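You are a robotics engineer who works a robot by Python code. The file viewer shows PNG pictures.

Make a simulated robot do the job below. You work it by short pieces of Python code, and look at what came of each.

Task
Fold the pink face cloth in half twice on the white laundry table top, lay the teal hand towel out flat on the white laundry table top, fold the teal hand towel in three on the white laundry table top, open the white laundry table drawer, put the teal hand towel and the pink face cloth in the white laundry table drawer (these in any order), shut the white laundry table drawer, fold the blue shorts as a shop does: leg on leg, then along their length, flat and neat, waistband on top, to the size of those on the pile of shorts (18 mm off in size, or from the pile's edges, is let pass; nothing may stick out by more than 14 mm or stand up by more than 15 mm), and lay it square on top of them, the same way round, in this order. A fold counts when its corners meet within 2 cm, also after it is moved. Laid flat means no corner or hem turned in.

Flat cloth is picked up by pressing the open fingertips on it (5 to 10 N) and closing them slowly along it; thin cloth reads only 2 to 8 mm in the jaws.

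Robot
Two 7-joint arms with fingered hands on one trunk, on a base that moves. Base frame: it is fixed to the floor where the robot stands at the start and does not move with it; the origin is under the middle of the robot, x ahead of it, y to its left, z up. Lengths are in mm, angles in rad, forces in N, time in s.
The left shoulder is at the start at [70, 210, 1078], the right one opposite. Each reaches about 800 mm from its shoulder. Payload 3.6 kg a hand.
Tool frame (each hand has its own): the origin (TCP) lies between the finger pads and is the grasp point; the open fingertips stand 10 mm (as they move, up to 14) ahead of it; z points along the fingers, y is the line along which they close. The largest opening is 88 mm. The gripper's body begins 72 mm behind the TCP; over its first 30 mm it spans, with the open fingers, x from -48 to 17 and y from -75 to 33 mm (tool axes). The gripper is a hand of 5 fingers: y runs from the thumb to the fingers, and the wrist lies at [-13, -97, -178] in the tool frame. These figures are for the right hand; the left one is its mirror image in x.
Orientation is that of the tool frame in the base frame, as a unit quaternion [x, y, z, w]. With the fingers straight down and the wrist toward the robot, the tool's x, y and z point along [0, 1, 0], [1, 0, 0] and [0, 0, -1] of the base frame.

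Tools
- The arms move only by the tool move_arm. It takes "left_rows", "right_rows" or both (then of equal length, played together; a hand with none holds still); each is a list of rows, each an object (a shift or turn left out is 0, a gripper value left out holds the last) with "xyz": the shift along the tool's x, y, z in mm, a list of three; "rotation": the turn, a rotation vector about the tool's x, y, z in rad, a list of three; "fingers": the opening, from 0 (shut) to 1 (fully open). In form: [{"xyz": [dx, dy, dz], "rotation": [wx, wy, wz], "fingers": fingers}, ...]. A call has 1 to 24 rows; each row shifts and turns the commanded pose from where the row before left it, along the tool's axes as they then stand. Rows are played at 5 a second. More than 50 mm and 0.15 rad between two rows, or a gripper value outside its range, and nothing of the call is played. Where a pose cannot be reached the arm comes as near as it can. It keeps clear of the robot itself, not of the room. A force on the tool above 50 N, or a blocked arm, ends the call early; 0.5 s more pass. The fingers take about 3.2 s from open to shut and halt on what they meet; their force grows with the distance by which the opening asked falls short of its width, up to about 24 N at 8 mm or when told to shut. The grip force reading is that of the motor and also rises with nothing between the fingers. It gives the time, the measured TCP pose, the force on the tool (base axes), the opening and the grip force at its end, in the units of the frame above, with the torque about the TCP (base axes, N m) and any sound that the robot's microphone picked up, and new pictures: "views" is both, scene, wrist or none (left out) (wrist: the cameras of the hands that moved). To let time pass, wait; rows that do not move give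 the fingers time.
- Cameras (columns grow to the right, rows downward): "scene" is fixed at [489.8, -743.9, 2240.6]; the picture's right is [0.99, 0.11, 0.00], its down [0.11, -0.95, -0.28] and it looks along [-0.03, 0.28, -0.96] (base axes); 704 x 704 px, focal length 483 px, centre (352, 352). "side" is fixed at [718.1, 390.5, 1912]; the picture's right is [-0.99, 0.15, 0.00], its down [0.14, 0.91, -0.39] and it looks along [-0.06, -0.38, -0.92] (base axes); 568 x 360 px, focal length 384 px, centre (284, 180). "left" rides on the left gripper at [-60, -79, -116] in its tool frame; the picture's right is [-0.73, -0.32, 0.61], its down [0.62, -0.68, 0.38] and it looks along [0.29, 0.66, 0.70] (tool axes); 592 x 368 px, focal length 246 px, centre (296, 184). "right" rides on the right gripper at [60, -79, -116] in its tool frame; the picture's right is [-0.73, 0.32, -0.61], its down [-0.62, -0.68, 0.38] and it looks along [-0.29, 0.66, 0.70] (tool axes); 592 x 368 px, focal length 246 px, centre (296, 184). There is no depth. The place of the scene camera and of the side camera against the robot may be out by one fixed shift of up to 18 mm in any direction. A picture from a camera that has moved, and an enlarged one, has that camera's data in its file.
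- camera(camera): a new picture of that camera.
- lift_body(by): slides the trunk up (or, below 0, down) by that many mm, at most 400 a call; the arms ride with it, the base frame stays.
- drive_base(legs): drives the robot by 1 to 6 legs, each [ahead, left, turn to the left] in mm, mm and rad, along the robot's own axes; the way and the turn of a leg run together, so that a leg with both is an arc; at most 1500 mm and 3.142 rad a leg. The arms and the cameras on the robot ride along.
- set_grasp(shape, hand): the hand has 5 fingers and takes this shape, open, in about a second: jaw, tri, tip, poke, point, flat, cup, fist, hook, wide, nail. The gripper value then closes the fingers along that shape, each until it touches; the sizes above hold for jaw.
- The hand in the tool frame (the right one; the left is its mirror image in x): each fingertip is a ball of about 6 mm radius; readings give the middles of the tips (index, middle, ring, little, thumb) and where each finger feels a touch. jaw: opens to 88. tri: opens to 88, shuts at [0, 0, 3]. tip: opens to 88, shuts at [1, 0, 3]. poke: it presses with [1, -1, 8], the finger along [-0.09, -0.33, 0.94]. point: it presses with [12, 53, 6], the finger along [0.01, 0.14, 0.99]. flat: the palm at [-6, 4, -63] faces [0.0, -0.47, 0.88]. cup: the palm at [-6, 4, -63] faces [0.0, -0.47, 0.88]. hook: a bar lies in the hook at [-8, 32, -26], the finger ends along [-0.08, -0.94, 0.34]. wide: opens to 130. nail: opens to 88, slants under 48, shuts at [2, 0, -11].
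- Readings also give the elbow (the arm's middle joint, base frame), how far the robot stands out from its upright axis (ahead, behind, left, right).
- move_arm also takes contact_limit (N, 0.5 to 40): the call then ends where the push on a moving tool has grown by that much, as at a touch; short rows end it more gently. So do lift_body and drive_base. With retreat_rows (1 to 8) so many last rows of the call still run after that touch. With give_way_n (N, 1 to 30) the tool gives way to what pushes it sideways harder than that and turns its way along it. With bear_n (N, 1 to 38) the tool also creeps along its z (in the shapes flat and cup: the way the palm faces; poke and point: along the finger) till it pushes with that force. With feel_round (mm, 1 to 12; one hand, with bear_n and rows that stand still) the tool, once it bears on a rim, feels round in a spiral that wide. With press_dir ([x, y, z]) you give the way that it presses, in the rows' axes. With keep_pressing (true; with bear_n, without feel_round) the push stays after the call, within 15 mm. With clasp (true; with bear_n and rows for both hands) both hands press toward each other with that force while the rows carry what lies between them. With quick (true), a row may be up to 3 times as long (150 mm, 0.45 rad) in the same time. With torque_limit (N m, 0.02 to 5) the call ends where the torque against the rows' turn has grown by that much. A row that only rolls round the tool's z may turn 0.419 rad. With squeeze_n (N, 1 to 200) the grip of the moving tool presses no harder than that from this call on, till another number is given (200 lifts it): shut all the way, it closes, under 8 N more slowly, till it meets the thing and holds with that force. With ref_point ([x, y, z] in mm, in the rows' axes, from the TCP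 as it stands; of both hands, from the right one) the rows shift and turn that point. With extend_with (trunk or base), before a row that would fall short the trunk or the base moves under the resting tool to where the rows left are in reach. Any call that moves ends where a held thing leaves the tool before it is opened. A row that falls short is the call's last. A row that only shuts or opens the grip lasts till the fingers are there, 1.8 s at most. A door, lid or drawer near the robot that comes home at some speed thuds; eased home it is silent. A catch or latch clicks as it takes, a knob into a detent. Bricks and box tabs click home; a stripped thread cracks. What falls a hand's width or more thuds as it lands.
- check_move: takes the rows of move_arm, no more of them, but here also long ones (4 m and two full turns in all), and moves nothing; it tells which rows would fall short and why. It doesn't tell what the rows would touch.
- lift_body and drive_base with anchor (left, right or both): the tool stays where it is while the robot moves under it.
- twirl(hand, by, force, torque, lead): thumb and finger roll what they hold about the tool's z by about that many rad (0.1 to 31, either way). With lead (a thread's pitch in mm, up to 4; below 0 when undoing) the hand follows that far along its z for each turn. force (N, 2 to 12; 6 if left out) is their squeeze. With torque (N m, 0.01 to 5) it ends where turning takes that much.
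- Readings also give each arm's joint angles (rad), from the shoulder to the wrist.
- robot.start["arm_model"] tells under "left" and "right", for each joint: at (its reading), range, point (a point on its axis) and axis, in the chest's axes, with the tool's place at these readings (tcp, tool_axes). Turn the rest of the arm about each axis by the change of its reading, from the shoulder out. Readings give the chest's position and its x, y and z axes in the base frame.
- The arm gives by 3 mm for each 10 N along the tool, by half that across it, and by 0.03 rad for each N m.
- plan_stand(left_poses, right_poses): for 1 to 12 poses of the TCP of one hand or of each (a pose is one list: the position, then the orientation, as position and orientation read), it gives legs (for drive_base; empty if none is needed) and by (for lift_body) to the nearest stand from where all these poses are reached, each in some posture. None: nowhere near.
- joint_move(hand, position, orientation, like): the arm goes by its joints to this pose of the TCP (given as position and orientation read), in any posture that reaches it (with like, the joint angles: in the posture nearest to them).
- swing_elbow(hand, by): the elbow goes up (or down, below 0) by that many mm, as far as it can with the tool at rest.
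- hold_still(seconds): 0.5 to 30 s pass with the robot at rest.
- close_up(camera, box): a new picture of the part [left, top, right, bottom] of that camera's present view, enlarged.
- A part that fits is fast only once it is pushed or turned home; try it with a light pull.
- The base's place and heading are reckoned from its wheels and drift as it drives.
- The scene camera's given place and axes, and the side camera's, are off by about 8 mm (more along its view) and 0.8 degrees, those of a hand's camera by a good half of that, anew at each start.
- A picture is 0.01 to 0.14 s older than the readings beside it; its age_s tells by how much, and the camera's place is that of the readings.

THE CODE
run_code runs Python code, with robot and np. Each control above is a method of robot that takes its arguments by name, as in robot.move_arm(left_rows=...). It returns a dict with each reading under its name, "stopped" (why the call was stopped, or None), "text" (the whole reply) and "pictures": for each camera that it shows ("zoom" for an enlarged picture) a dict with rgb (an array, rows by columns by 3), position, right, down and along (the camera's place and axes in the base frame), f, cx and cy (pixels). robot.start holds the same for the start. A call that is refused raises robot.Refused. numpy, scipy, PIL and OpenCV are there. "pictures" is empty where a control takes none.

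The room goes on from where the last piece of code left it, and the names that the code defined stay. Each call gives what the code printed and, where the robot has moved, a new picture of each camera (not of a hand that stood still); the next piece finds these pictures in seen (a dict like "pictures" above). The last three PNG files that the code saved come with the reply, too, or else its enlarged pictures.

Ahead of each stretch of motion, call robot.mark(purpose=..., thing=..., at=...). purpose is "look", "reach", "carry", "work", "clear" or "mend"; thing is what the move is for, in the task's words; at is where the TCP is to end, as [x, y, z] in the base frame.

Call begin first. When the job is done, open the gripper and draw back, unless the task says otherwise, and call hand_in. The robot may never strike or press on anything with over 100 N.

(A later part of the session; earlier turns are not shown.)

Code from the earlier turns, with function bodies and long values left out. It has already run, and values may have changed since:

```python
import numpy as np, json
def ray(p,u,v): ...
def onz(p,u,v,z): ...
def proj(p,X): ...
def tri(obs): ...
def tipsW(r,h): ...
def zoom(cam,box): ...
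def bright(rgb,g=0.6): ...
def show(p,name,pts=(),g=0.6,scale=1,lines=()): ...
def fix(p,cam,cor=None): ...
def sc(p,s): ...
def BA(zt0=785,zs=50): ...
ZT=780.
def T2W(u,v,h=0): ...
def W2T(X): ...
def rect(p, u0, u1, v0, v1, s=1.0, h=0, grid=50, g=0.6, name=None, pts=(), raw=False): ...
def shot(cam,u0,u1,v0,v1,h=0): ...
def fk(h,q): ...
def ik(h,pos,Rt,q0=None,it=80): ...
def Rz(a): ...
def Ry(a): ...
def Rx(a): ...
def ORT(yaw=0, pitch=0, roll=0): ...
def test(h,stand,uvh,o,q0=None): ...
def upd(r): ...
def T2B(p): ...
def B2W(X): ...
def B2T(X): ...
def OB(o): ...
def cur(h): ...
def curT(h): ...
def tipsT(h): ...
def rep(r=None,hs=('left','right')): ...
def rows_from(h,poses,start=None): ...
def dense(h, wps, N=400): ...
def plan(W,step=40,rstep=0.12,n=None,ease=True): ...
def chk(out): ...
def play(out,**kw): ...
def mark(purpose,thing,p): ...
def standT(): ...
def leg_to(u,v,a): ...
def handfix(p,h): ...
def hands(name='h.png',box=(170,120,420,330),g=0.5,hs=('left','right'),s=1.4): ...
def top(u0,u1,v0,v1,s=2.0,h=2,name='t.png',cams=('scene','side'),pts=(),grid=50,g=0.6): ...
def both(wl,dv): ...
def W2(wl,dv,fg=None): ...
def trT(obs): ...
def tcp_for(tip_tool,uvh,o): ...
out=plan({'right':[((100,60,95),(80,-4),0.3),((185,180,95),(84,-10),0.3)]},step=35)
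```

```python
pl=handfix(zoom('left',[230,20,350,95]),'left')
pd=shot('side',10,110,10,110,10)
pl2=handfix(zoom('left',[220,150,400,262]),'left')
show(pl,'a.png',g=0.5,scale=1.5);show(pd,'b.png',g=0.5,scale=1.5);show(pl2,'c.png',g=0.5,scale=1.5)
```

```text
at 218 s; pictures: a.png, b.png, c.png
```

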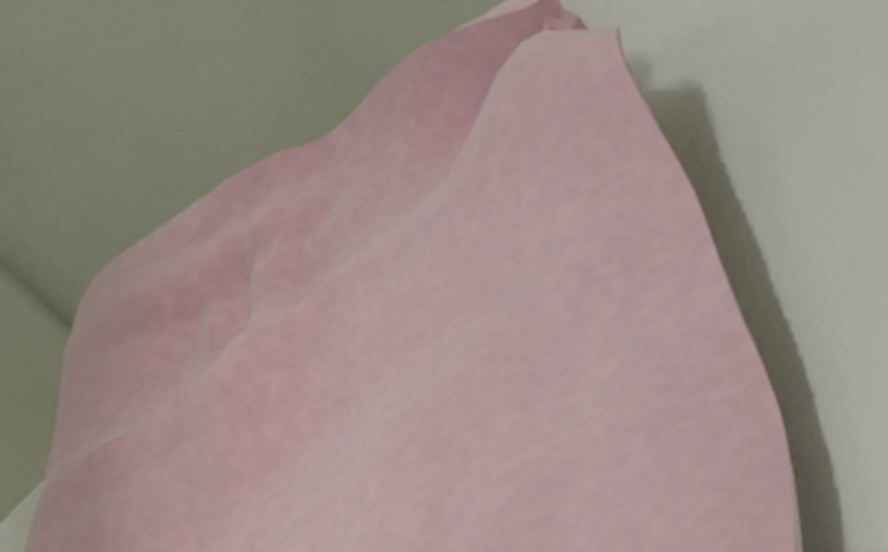

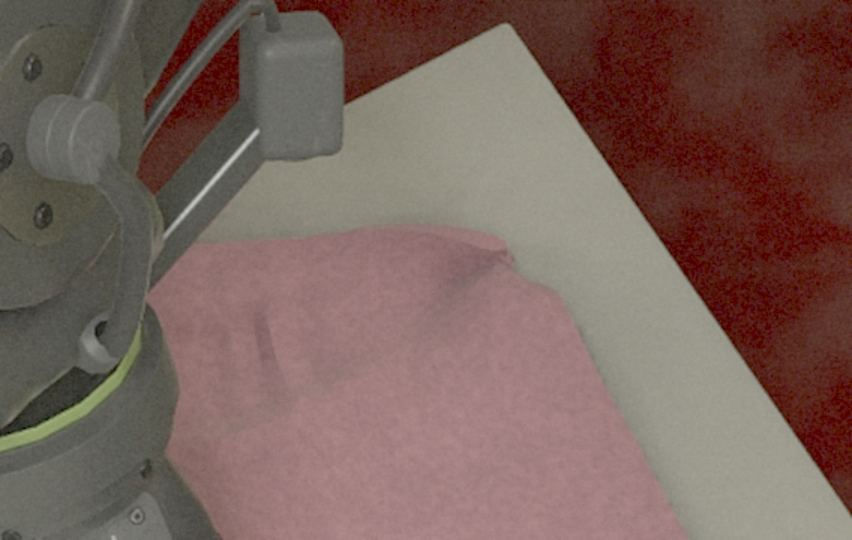

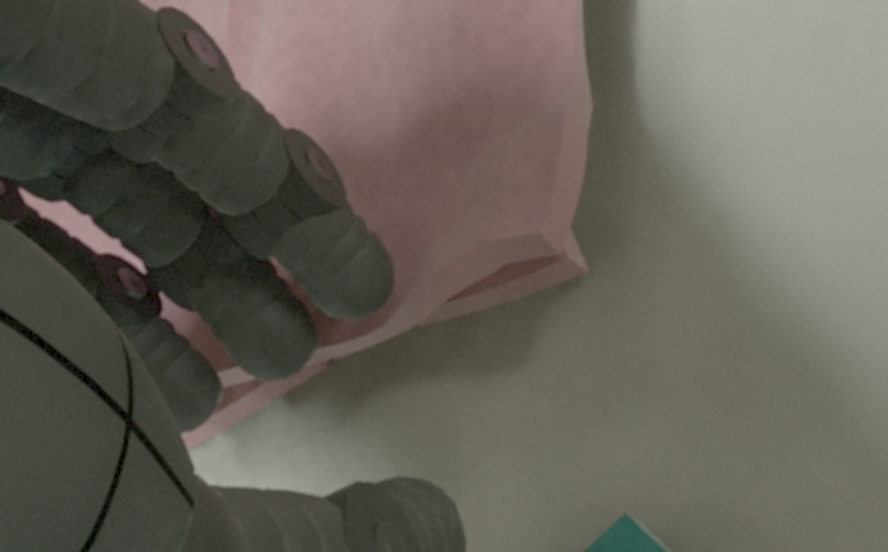

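```python
mark('reach','pink face cloth',(141,270,22))
out=plan({'left':[((106,283,30),(-87,8),0.3),((102,276.5,28),(-90,12),0.3),((102,276.5,21),(-90,12),0.3)],
          'right':[((182,245,70),(83,-12),0.3),((180,263,42),(82,-12),0.3),((180,263,22),(82,-12),0.3)]},step=20)
c_=chk(out)
if 'every row is in reach' in c_['text']:
    r=play(out)
    rep(); print(tipsT('left'),tipsT('right'))
    hands('h.png',box=(170,100,440,320),s=1.2)
    top(0,260,140,400,3,8,'t.png')
```

```text
9 rows: right hand would fall short: row 6, 7 (row 6: the arm is stretched; short by 8.0 mm and 0.0 rad; no clear posture reaches the last pose from here; it does with the base 100.0 mm ahead and 0.0 to the left; it does with the tool turned by [0.454, -0.262, 0.07] rad about the base axes; with extend_with the robot looks for a place from which the rows are in reach)
left fingertips at the last pose, as now bent (base frame): [[657.0, -36.0, 802.0], [670.0, -31.0, 801.0], [684.0, -24.0, 805.0], [695.0, -19.0, 816.0], [649.0, -2.0, 795.0]]
right fingertips at the last pose, as now bent (base frame): [
at 218 s; pictures: scene, side
```

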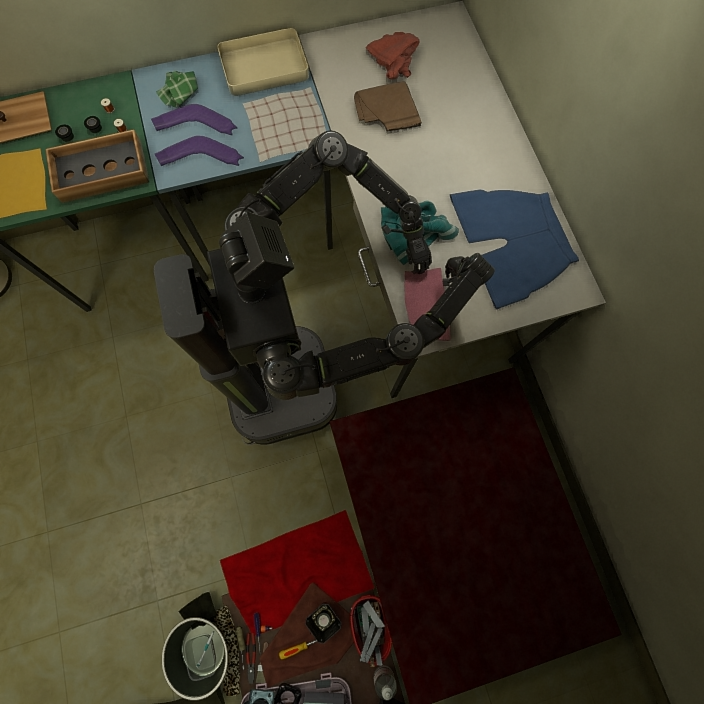

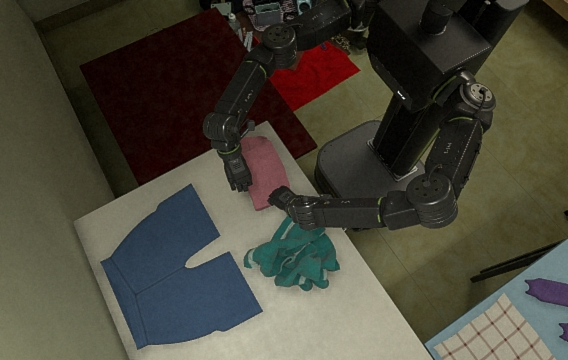

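```python
mark('reach','pink face cloth',(141,270,22))
out=plan({'left':[((130,284,42),(-88,7),0.3),((180,266,42),(-95,12),0.3),((182,264,30),(-95,12),0.3),((182,264,22),(-95,12),0.3)],
          'right':[((150,185,88),(83,-10),0.3),((105,225,62),(81,-11),0.3),((100,274,36),(80,-11),0.3),((100,276,21),(80,-11),0.3)]},step=22)
c_=chk(out)
if 'every row is in reach' in c_['text']:
    r=play(out)
    rep(); print(tipsT('left'),tipsT('right'))
    hands('h.png',box=(170,100,440,320),s=1.2)
    top(0,260,140,400,3,8,'t.png')
```

```text
11 rows: every row is in reach
left fingertips at the last pose, as now bent (base frame): [[735.0, -17.0, 802.0], [748.0, -13.0, 801.0], [762.0, -8.0, 805.0], [774.0, -4.0, 816.0], [729.0, 17.0, 796.0]]
right fingertips at the last pose, as now bent (base frame): [[644.0, -3.0, 793.0], [660.0, 1.0, 793.0], [672.0, 4.0, 797.0], [684.0, 11.0, 807.0], [658.0, -38.0, 802.0]]
left T [181.3 263.4  21.6] o [-95.   11.8  -0.3] F [0.3, 0.5, 1.8] w 27.0 g 0.1 q [ 1.5   0.31 -2.01  0.66 -0.33  1.18  1.46]
right T [ 99.  275.7  21. ] o [ 80.2 -10.9  -0. ] F [0.0, -0.8, 0.2] w 24.0 g 0.0 q [ 1.44  0.06 -1.63  1.12 -1.49  1.02  2.73]
t 221.5 chest z 1078.3
[[175.232 244.411  22.32 ]
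 [188.254 242.953  22.307]
 [203.234 243.018  24.996]
 [216.102 241.339  36.577]
 [182.812 282.473  16.28 ]] [[ 96.213 293.608  13.736]
 [112.18  291.457  13.732]
 [124.594 290.487  17.692]
 [138.907 291.713  27.183]
 [ 95.67  257.141  20.755]]
at 222 s; pictures: scene, right, left, side, h.png, t.png
```

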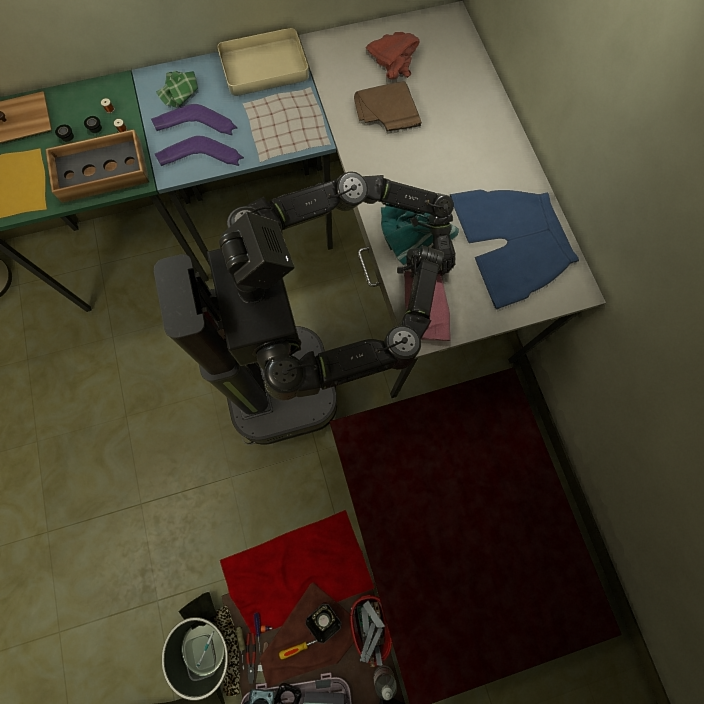

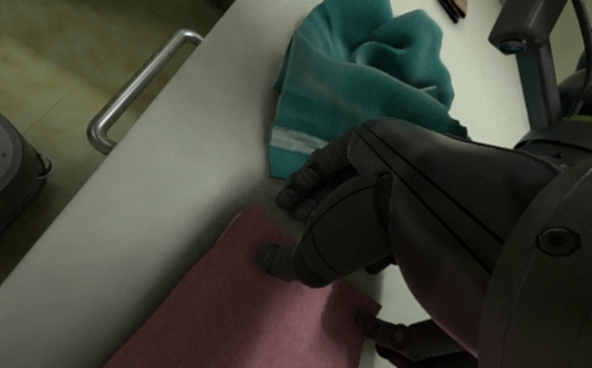

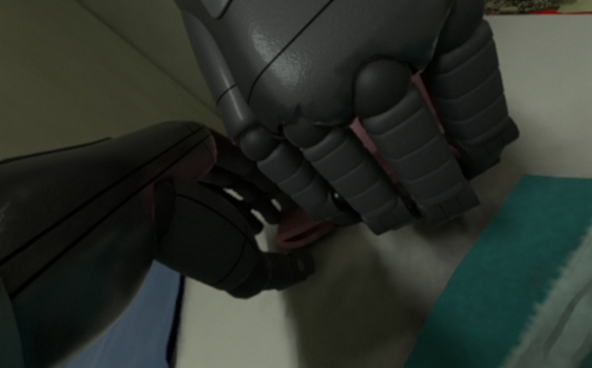

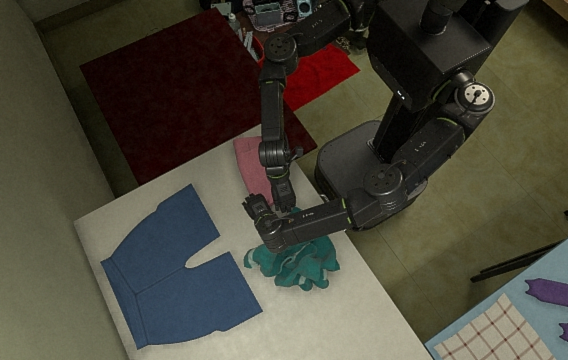

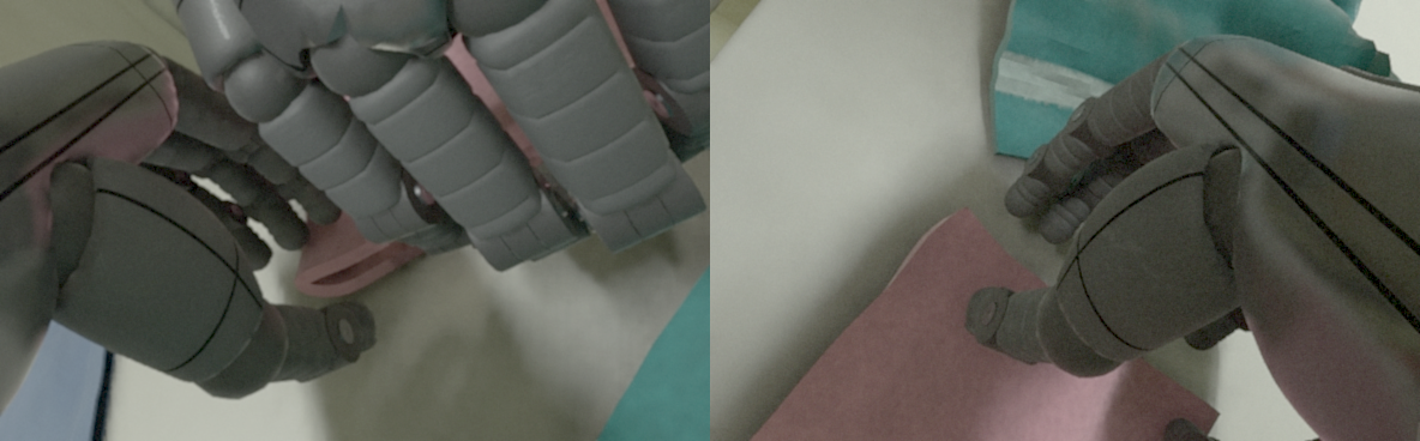

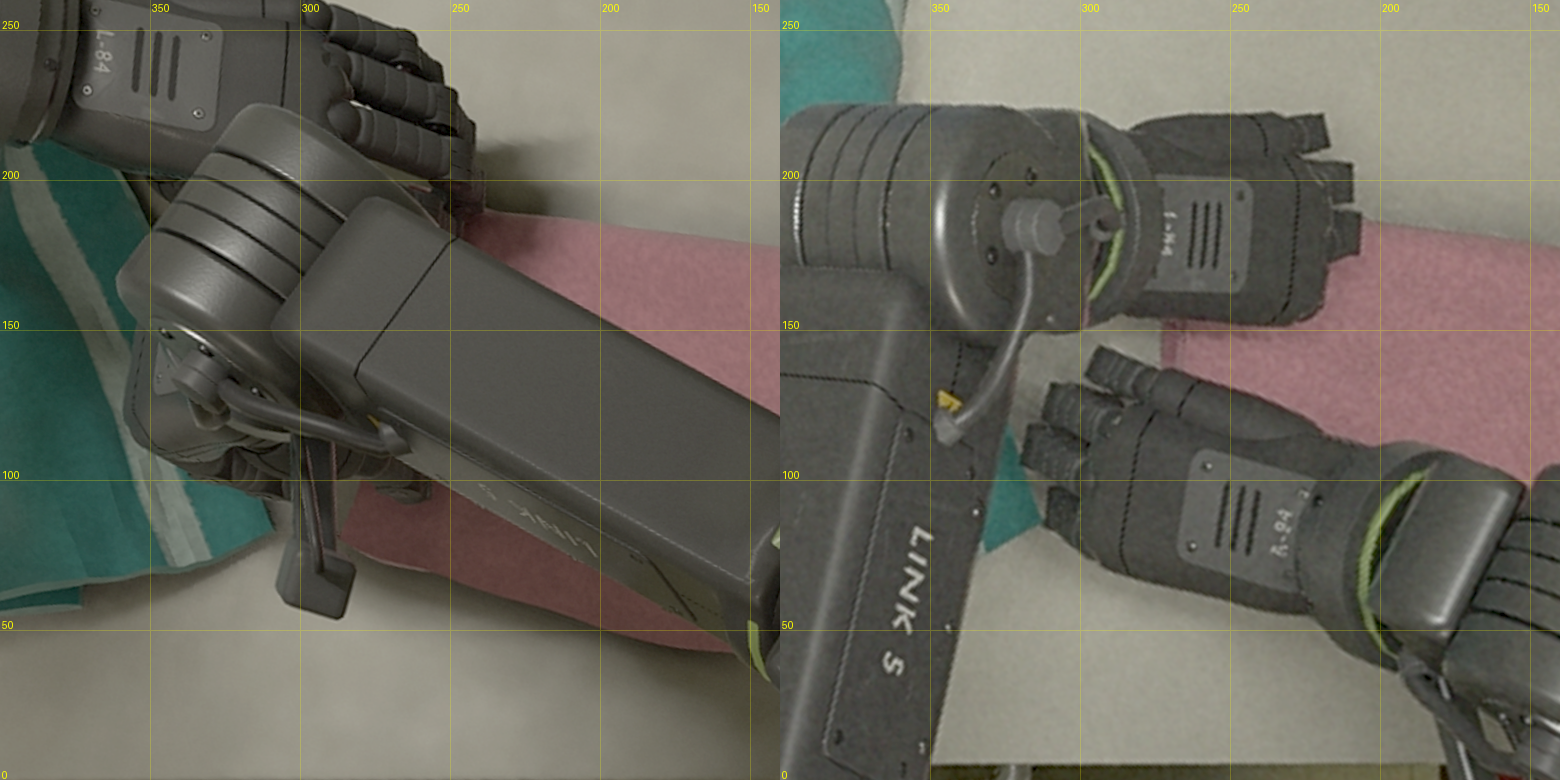

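```python
mark('reach','pink face cloth',(136,270,15))
out=plan({'left':[((175.5,264.5,21),(-95,13),0.3),((175.5,264.5,15.5),(-95,13),0.3)],
          'right':[((97.5,276,20),(80,-11),0.3),((97.5,276,16),(80,-11),0.3)]},step=4)
r=play(out)
r=upd(robot.move_arm(left_rows=[{}]*5,right_rows=[{}]*5,bear_n=5))
rep(); print(tipsT('left'),tipsT('right'))
print({k:v for k,v in r.items() if 'touch' in k})
hands('h.png',box=(170,100,440,320),s=1.2)
```

```text
left T [175.2 264.2  14.9] o [-95.2  13.    0.1] F [0.1, 1.6, 4.3] w 27.0 g 0.1 q [ 1.48  0.34 -2.    0.71 -0.32  1.15  1.45]
right T [ 97.1 275.7  13.3] o [ 79.7 -10.6   0. ] F [-0.5, 0.2, 4.8] w 27.3 g 0.1 q [ 1.42  0.07 -1.64  1.12 -1.5   1.    2.74]
t 224.4 chest z 1078.4
[[169.019 245.19   16.006]
 [183.486 243.057  16.011]
 [197.007 243.833  18.853]
 [209.815 242.397  30.533]
 [176.666 283.104   9.171]] [[ 95.681 292.902   6.402]
 [109.826 292.433   7.132]
 [122.838 290.209  10.055]
 [137.161 291.275  19.552]
 [ 93.614 255.834  15.038]]
{'left_touch': [None, None, None, None, [-3.2, -21.6, 10.4]], 'right_touch': [[7.4, 19.1, 9.7], None, None, None, None]}
at 225 s; pictures: scene, right, left, side, h.png
```

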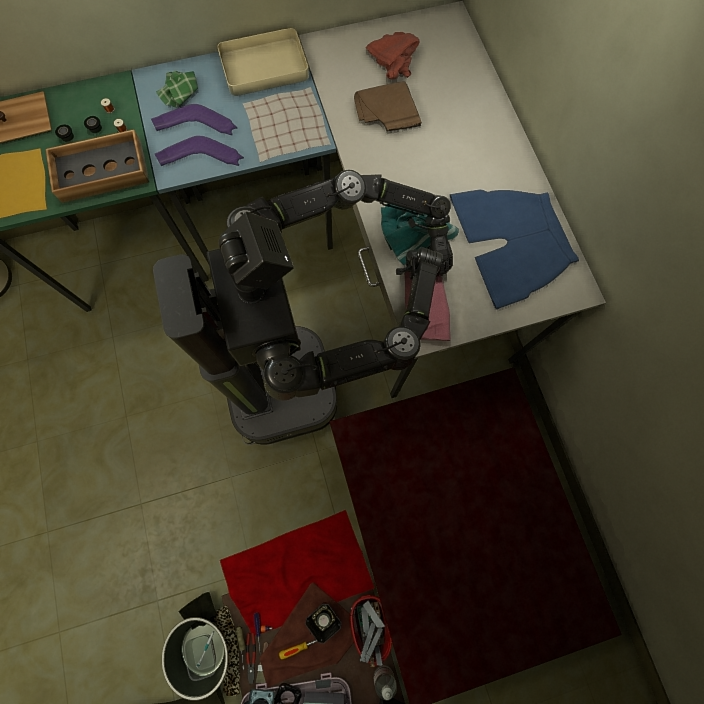

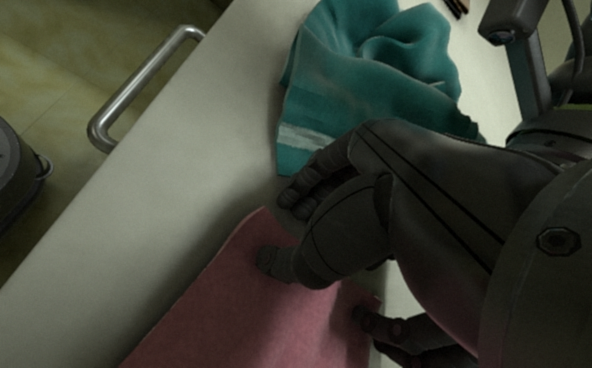

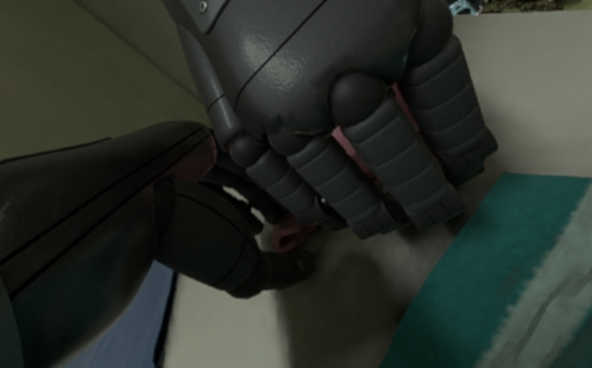

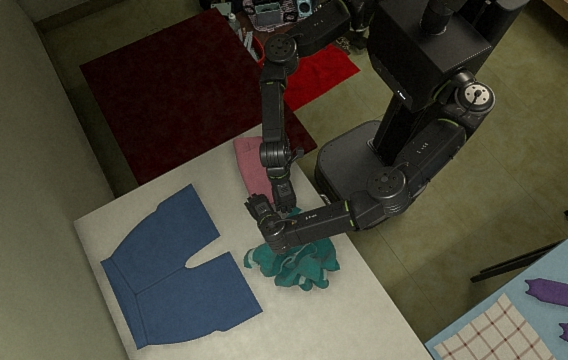

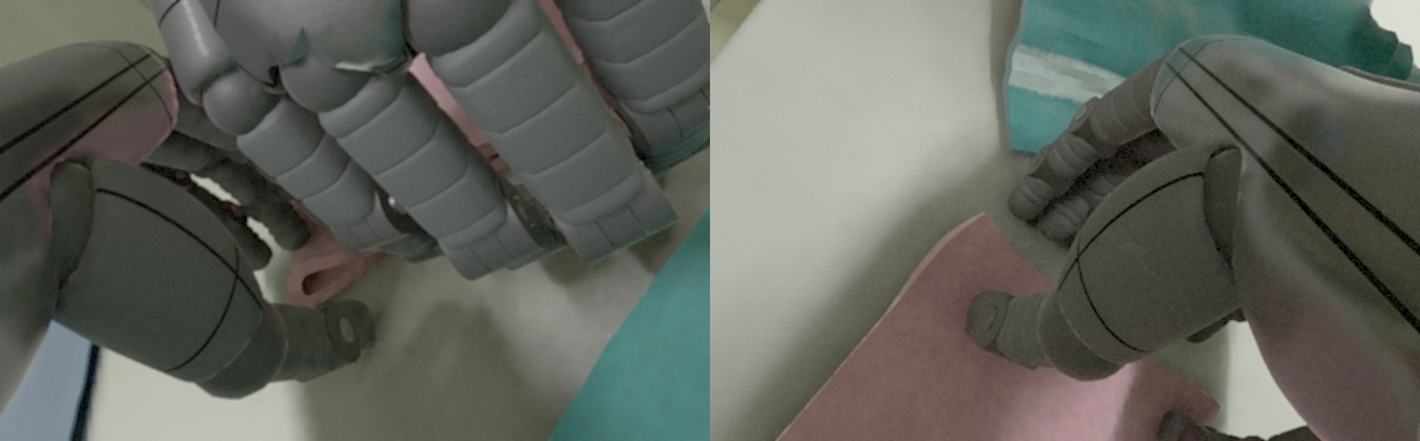

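```python
mark('reach','pink face cloth',(136,260,14))
Lr=[{'xyz':[0,2.1*np.cos(np.radians(13)),2.1*np.sin(np.radians(13))],'fingers':fo} for fo in (0.24,0.18,0.12,0.06,0.0)]+[{'fingers':0.0}]*3
Rr=[{'xyz':[0,-2.1*np.cos(np.radians(11)),2.1*np.sin(np.radians(11))],'fingers':fo} for fo in (0.24,0.18,0.12,0.06,0.0)]+[{'fingers':0.0}]*3
r=upd(robot.move_arm(left_rows=Lr,right_rows=Rr,squeeze_n=7))
rep(); print(tipsT('left'),tipsT('right'))
print({k:v for k,v in r.items() if 'touch' in k})
hands('h.png',box=(170,100,440,320),s=1.2)
```

```text
left T [173.9 253.3  15.3] o [-95.2  13.1   0.1] F [-0.7, 1.2, 5.6] w 0.0 g 6.8 q [ 1.48  0.33 -1.99  0.72 -0.33  1.13  1.46]
right T [ 95.3 265.4  12.5] o [ 79.6 -10.8   0. ] F [0.7, 1.3, 2.1] w 12.9 g 6.9 q [ 1.42  0.1  -1.65  1.17 -1.5   1.    2.75]
t 226.8 chest z 1078.4
[[168.349 247.904  12.049]
 [181.923 244.791  12.81 ]
 [196.504 252.843  14.959]
 [209.743 252.786  24.668]
 [175.165 261.108   9.869]] [[ 93.395 274.391   8.726]
 [106.234 273.991   7.64 ]
 [118.331 267.892  10.605]
 [132.017 268.205  20.351]
 [ 93.936 258.538  13.424]]
{}
at 227 s; pictures: scene, right, left, side, h.png
```

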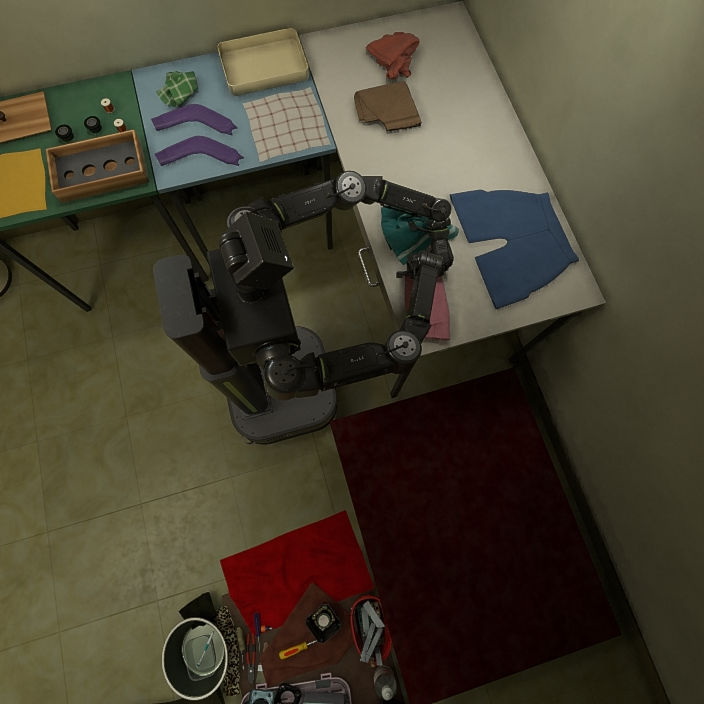

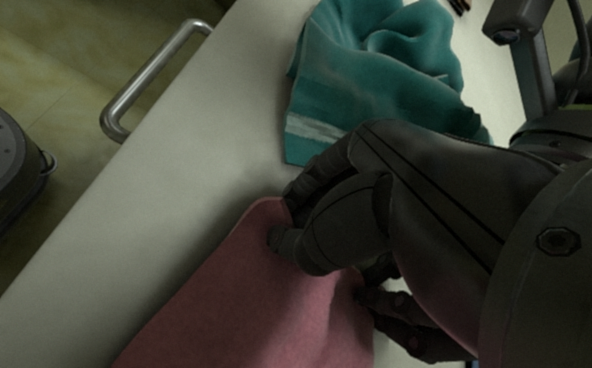

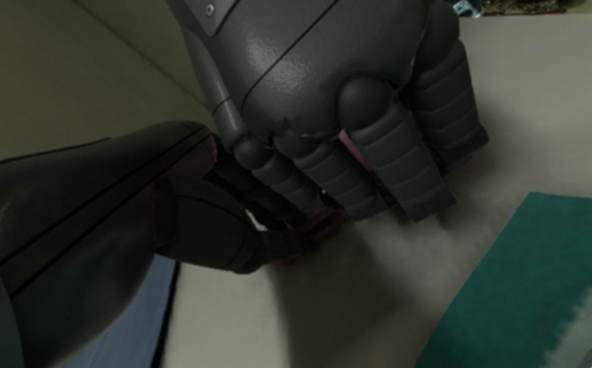

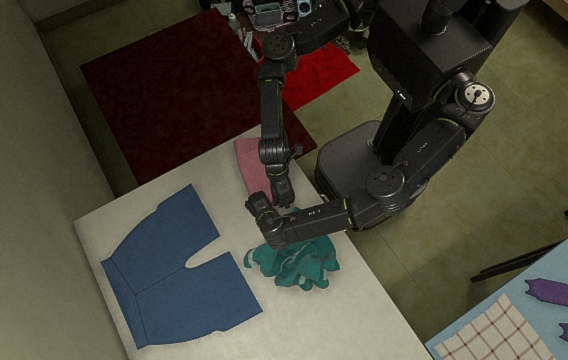

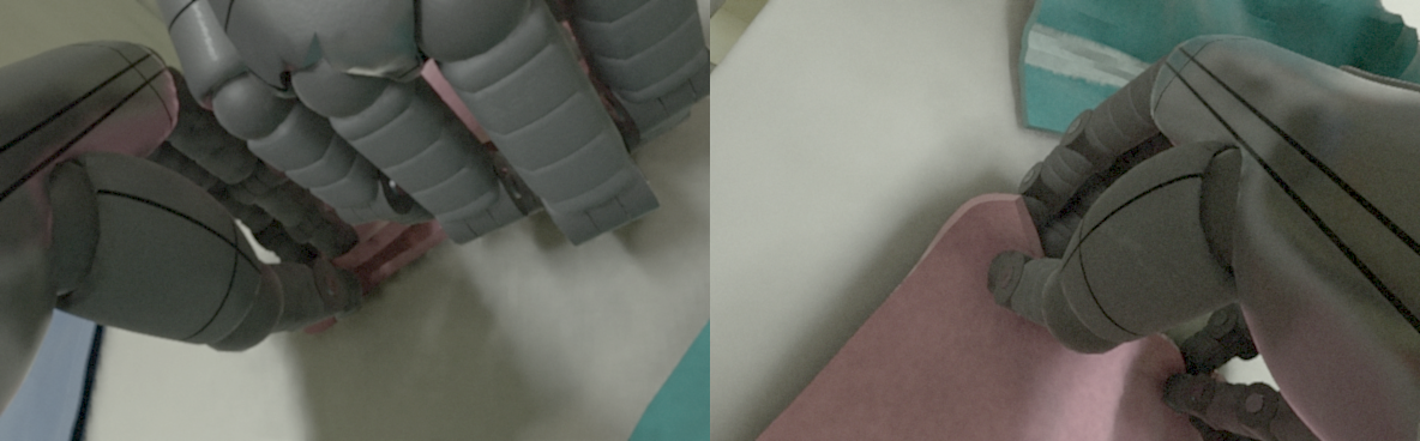

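```python
mark('work','pink face cloth',(135,252,40))
out=plan({'left':[((173.5,250,38),(-95,12),0)],'right':[((95,261,36),(80,-10),0)]},step=8)
r=play(out)
rep(); print(tipsT('left'),tipsT('right'))
hands('h.png',box=(170,100,440,320),s=1.2)
top(0,260,140,400,3,8,'t.png')
```

```text
left T [173.8 250.3  35.8] o [-95.2  12.1   0.2] F [0.3, 0.7, 0.5] w 0.0 g 6.2 q [ 1.54  0.35 -2.    0.8  -0.35  1.11  1.52]
right T [ 95.4 260.2  34.3] o [ 80.3 -10.4   0.1] F [0.2, -0.5, -0.5] w 8.1 g 7.0 q [ 1.46  0.13 -1.62  1.21 -1.48  1.03  2.76]
t 228.6 chest z 1078.3
[[168.923 244.126  32.189]
 [181.604 243.36   32.565]
 [196.436 249.841  35.549]
 [209.632 249.613  45.314]
 [174.863 255.399  31.729]] [[ 91.642 268.473  29.786]
 [106.705 267.566  29.343]
 [118.214 260.685  32.332]
 [132.162 262.58   42.605]
 [ 92.878 255.499  34.928]]
at 229 s; pictures: scene, right, left, side, h.png, t.png
```

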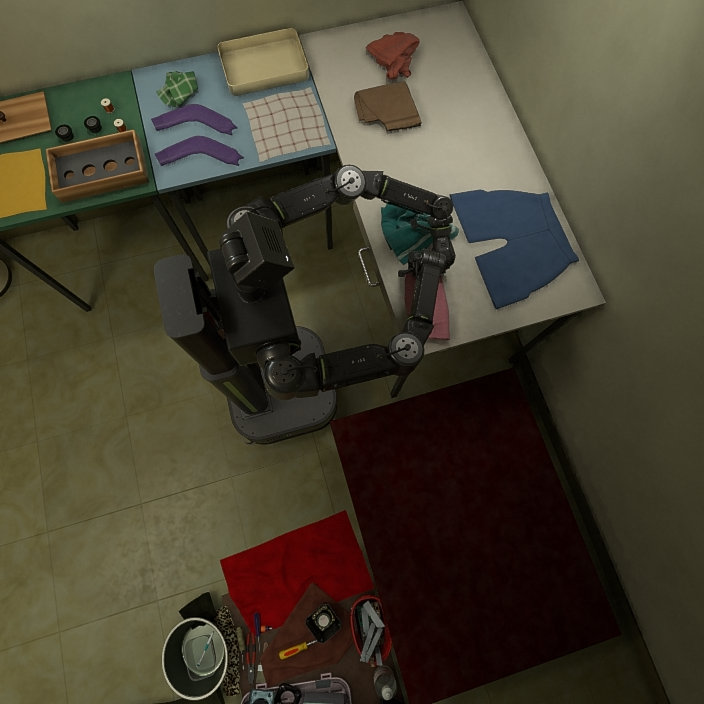

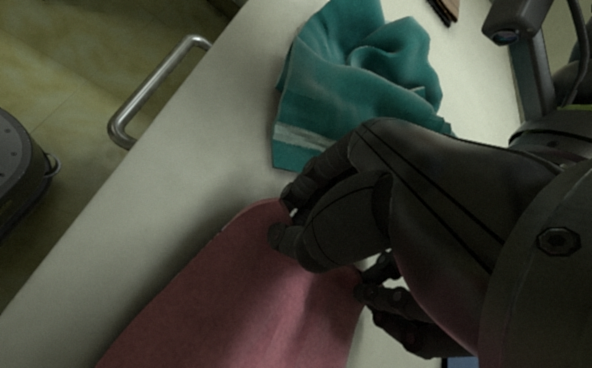

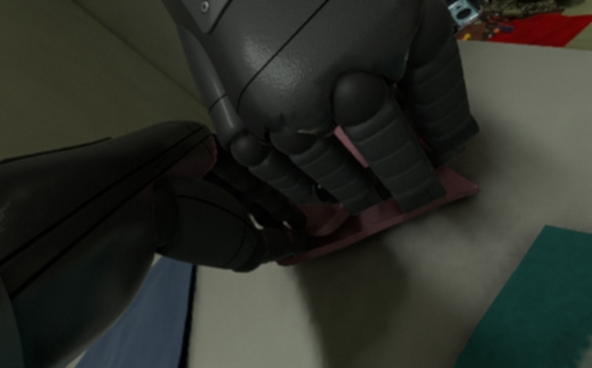

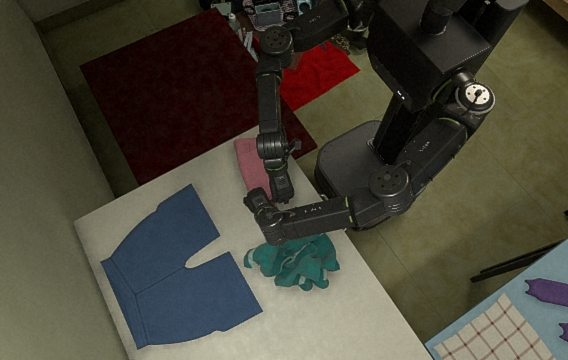

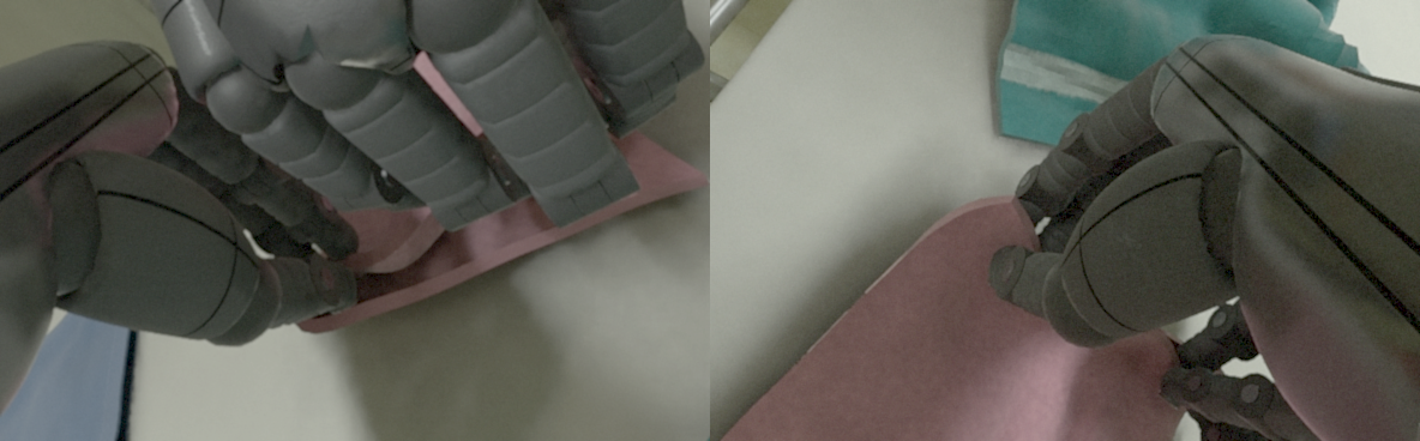

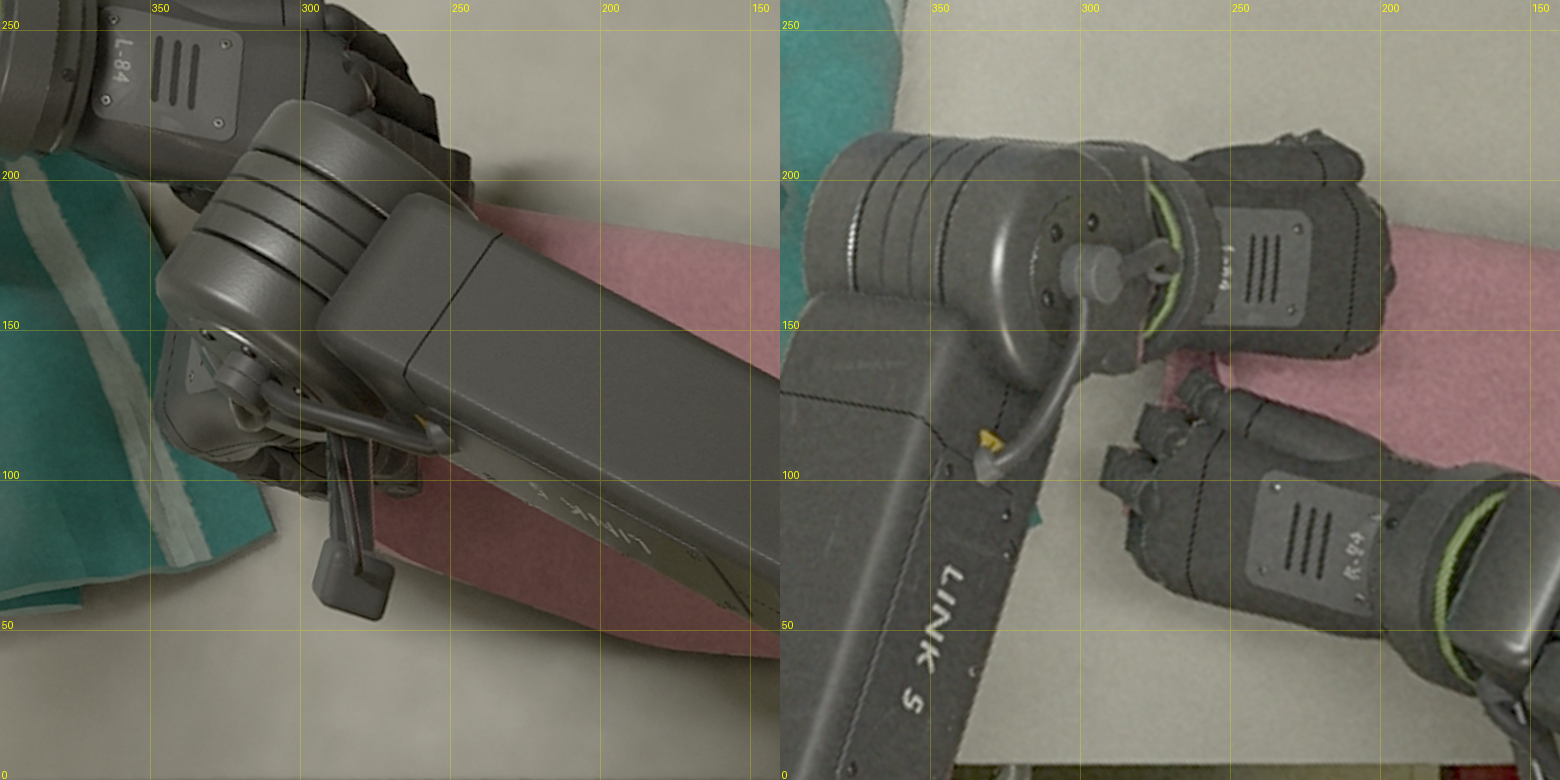

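```python
mark('mend','pink face cloth',(130,250,26))
r=play(plan({'left':[((174,253.5,18),(-95,10),0)],'right':[((95.5,265.5,16),(80,-9),0)]},step=8))
out=plan({'left':[((175,262,20),(-95,5),0.31)],'right':[((97,274,18.5),(80,-4),0.31)]},n=5,ease=False)
r=play(out)
out=plan({'left':[((173,259,31),(-96,1),0.31),((167,244,29),(-97,0),0.31)],'right':[((96,272,30),(80,-1),0.31),((91,257,28),(79,0),0.31)]},step=8)
r=play(out)
rep(); print(tipsT('left'),tipsT('right'))
hands('h.png',box=(170,100,440,320),s=1.2)
top(0,260,140,400,3,8,'t.png')
```

```text
left T [166.  244.   29.1] o [-97.    0.    0.1] F [0.7, 1.3, 0.3] w 27.0 g 0.0 q [ 1.63  0.29 -2.12  0.88 -0.47  1.04  1.65]
right T [ 90.2 256.9  26.8] o [79.3 -0.2  0. ] F [-0.3, -0.2, -0.7] w 27.3 g 0.0 q [ 1.38  0.26 -1.58  1.35 -1.51  0.86  2.75]
t 233.3 chest z 1078.3
[[158.971 224.134  25.397]
 [173.842 224.62   25.425]
 [186.704 221.123  29.152]
 [199.045 217.591  39.177]
 [169.204 263.881  26.196]] [[ 89.564 277.122  23.823]
 [103.073 273.752  23.72 ]
 [116.52  272.741  25.409]
 [129.805 271.391  36.199]
 [ 86.72  235.731  24.385]]
at 233 s; pictures: scene, right, left, side, h.png, t.png
```

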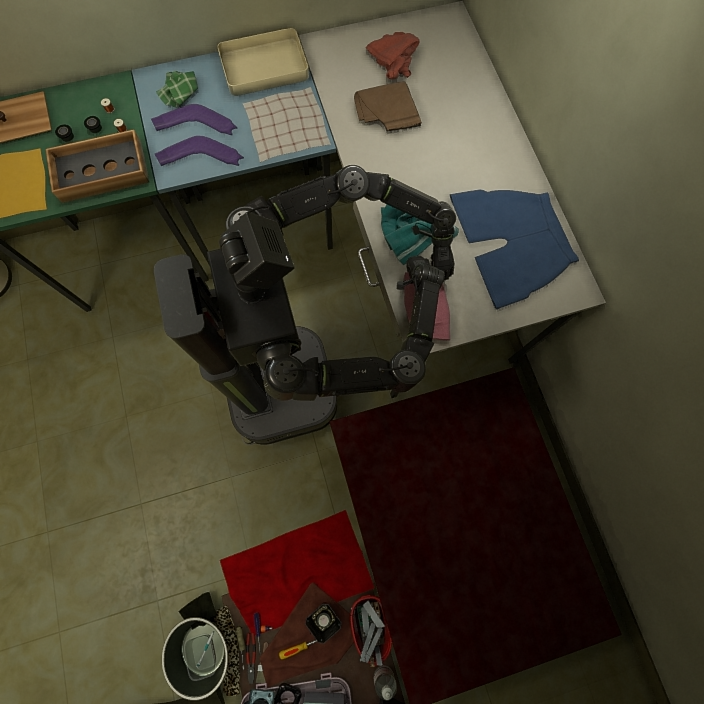

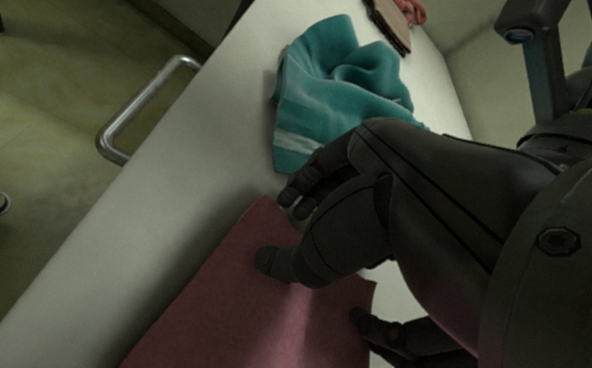

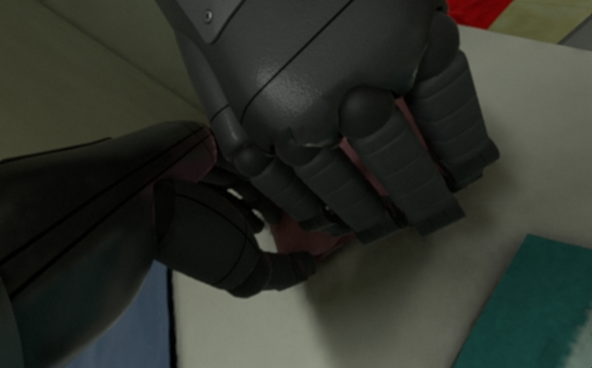

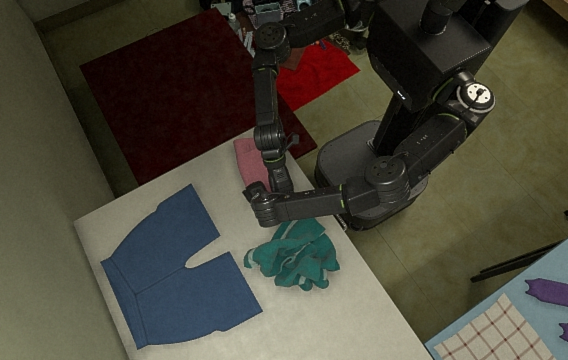

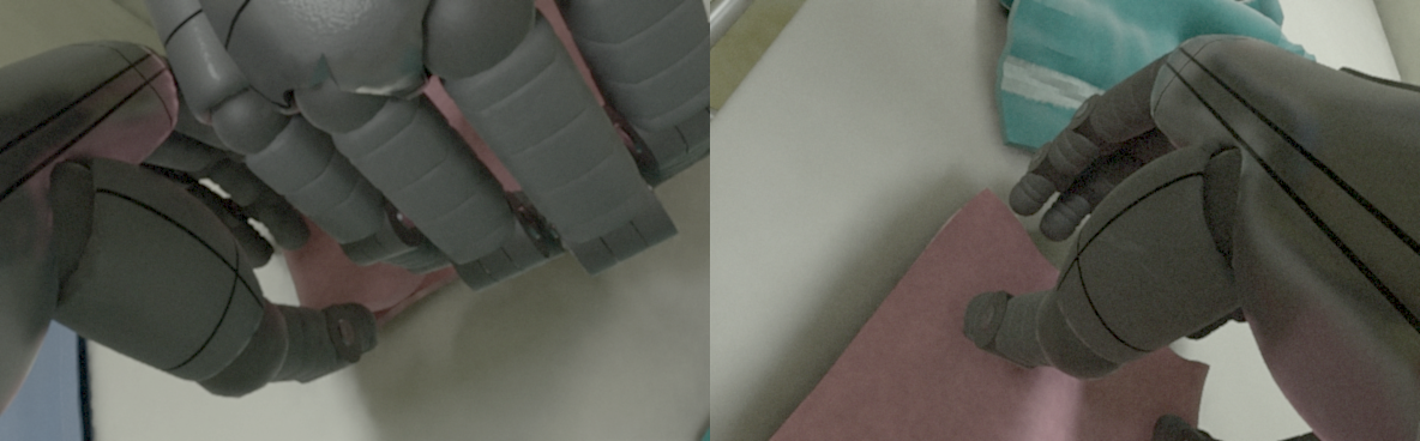

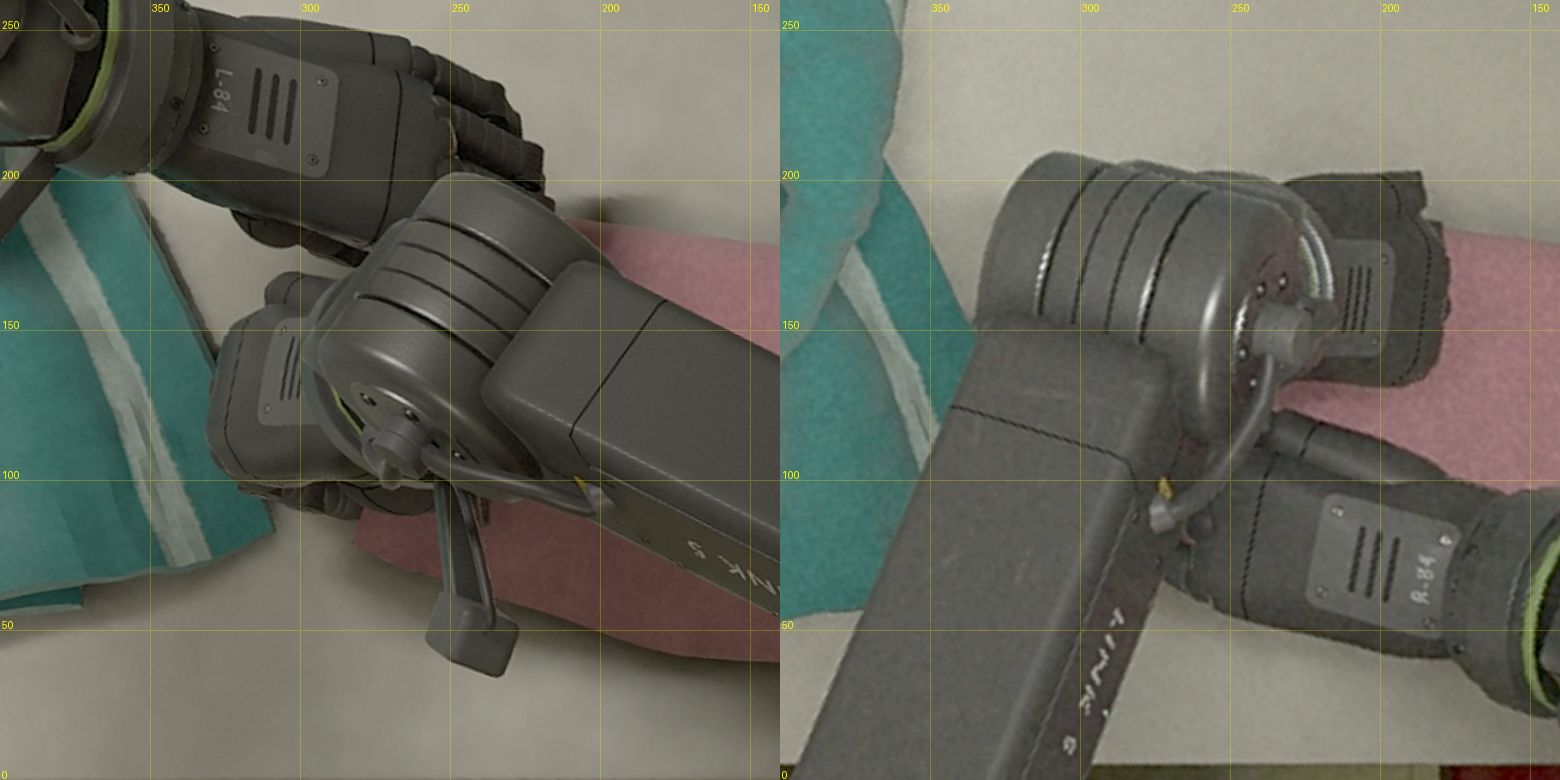

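```python
pr=handfix(zoom('right',[220,170,420,330]),'right')
pl=handfix(zoom('left',[240,180,400,290]),'left')
def drop(h,hh=9):
    return [T2W(np.array([t[0],t[1],hh])) for t in tipsT(h)[[0,1,2,4]]]
try:
    show(pr,'a.png',pts=drop('right')+drop('left'),g=0.45,scale=1.5); show(pl,'b.png',pts=drop('left')+drop('right'),g=0.4,scale=1.5)
except Exception as ex: print(ex)
import inspect
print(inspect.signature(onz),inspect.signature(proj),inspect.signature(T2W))
```

```text
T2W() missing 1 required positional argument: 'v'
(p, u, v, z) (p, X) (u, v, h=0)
at 233 s; pictures: 371_zoom.png, 372_zoom.png
```

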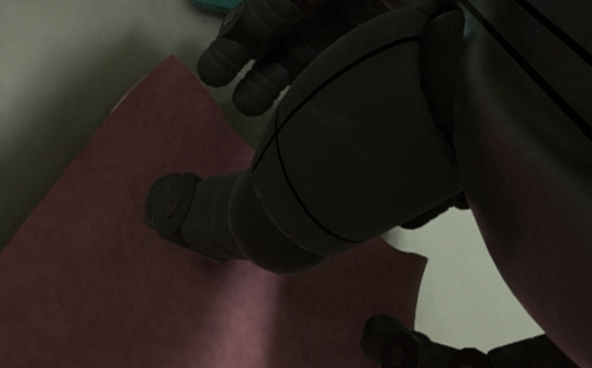

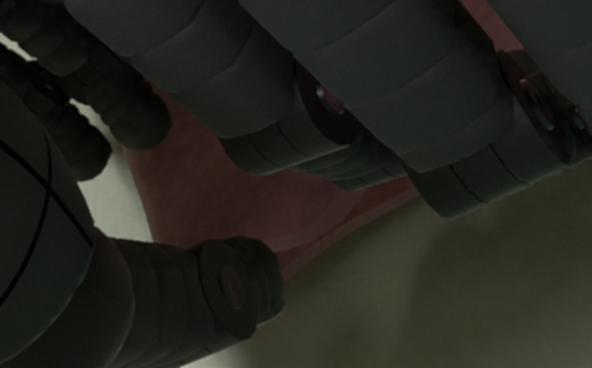

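```python
def at(p,x,y,h): return np.round(W2T(onz(p,x,y,ZT+h)),1)
for x,y in [(172,55),(210,95),(250,150),(380,238),(400,252),(428,259),(415,325)]:
    print((x,y),at(pr,x,y,10),at(pr,x,y,16))
for x,y in [(282,280),(340,240),(410,200)]:
    print('bottom',(x,y),at(pl,x,y,2))
for x,y in [(285,250),(330,228),(360,195)]:
    print('top',(x,y),at(pl,x,y,10),at(pl,x,y,15))
```

```text
(172, 55) [ 80.2 282.8  10. ] [ 77.6 278.8  16. ]
(210, 95) [ 95.9 277.   10. ] [ 92.6 273.2  16. ]
(250, 150) [113.8 266.6  10. ] [109.7 263.3  16. ]
(380, 238) [172.8 259.4  10. ] [166.  256.5  16. ]
(400, 252) [183.2 258.   10. ] [175.9 255.1  16. ]
(428, 259) [198.4 260.3  10. ] [190.4 257.3  16. ]
(415, 325) [191.2 237.   10. ] [183.5 235.   16. ]
bottom (282, 280) [174.  255.4   2. ]
bottom (340, 240) [160.3 257.1   2. ]
bottom (410, 200) [145.5 260.1   2. ]
top (285, 250) [167.2 255.7  10. ] [165.1 258.4  15. ]
top (330, 228) [157.9 258.2  10. ] [156.2 260.9  15. ]
top (360, 195) [150.2 257.3  10. ] [148.8 260.   15. ]
at 233 s; pictures: none, as the robot has not moved
```

```python
mark('reach','pink face cloth',(127,242,16))
r=play(plan({'left':[((165,234.5,26),(-97,0),0.31),((165,234,18),(-97,0),0.31)],'right':[((90,250,24),(75,0),0.31),((90,249.5,16),(75,0),0.31)]},step=6))
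r=upd(robot.move_arm(left_rows=[{}]*6,right_rows=[{}]*6,bear_n=7))
rep(); print(tipsT('left'),tipsT('right'))
print({k:v for k,v in r.items() if 'touch' in k})
hands('h.png',box=(170,100,440,320),s=1.2)
```

```text
left T [165.  233.8  15.8] o [-97.    0.1   0.2] F [-0.3, 0.5, 6.1] w 27.0 g 0.2 q [ 1.6   0.26 -2.12  0.85 -0.47  1.03  1.64]
right T [ 90.4 250.   14.4] o [75.1  0.3 -0. ] F [-0.2, 1.4, 6.1] w 21.6 g 1.2 q [ 1.36  0.29 -1.61  1.39 -1.57  0.81  2.85]
t 236.8 chest z 1078.4
[[157.951 213.927  12.135]
 [171.916 213.62   12.883]
 [185.678 210.925  15.937]
 [198.005 207.418  25.989]
 [168.183 253.677  12.852]] [[ 89.569 267.681  11.099]
 [103.689 262.796  11.499]
 [115.808 255.835  15.283]
 [127.208 253.583  24.392]
 [ 86.126 235.581  12.61 ]]
{}
at 237 s; pictures: scene, right, left, side, h.png
```

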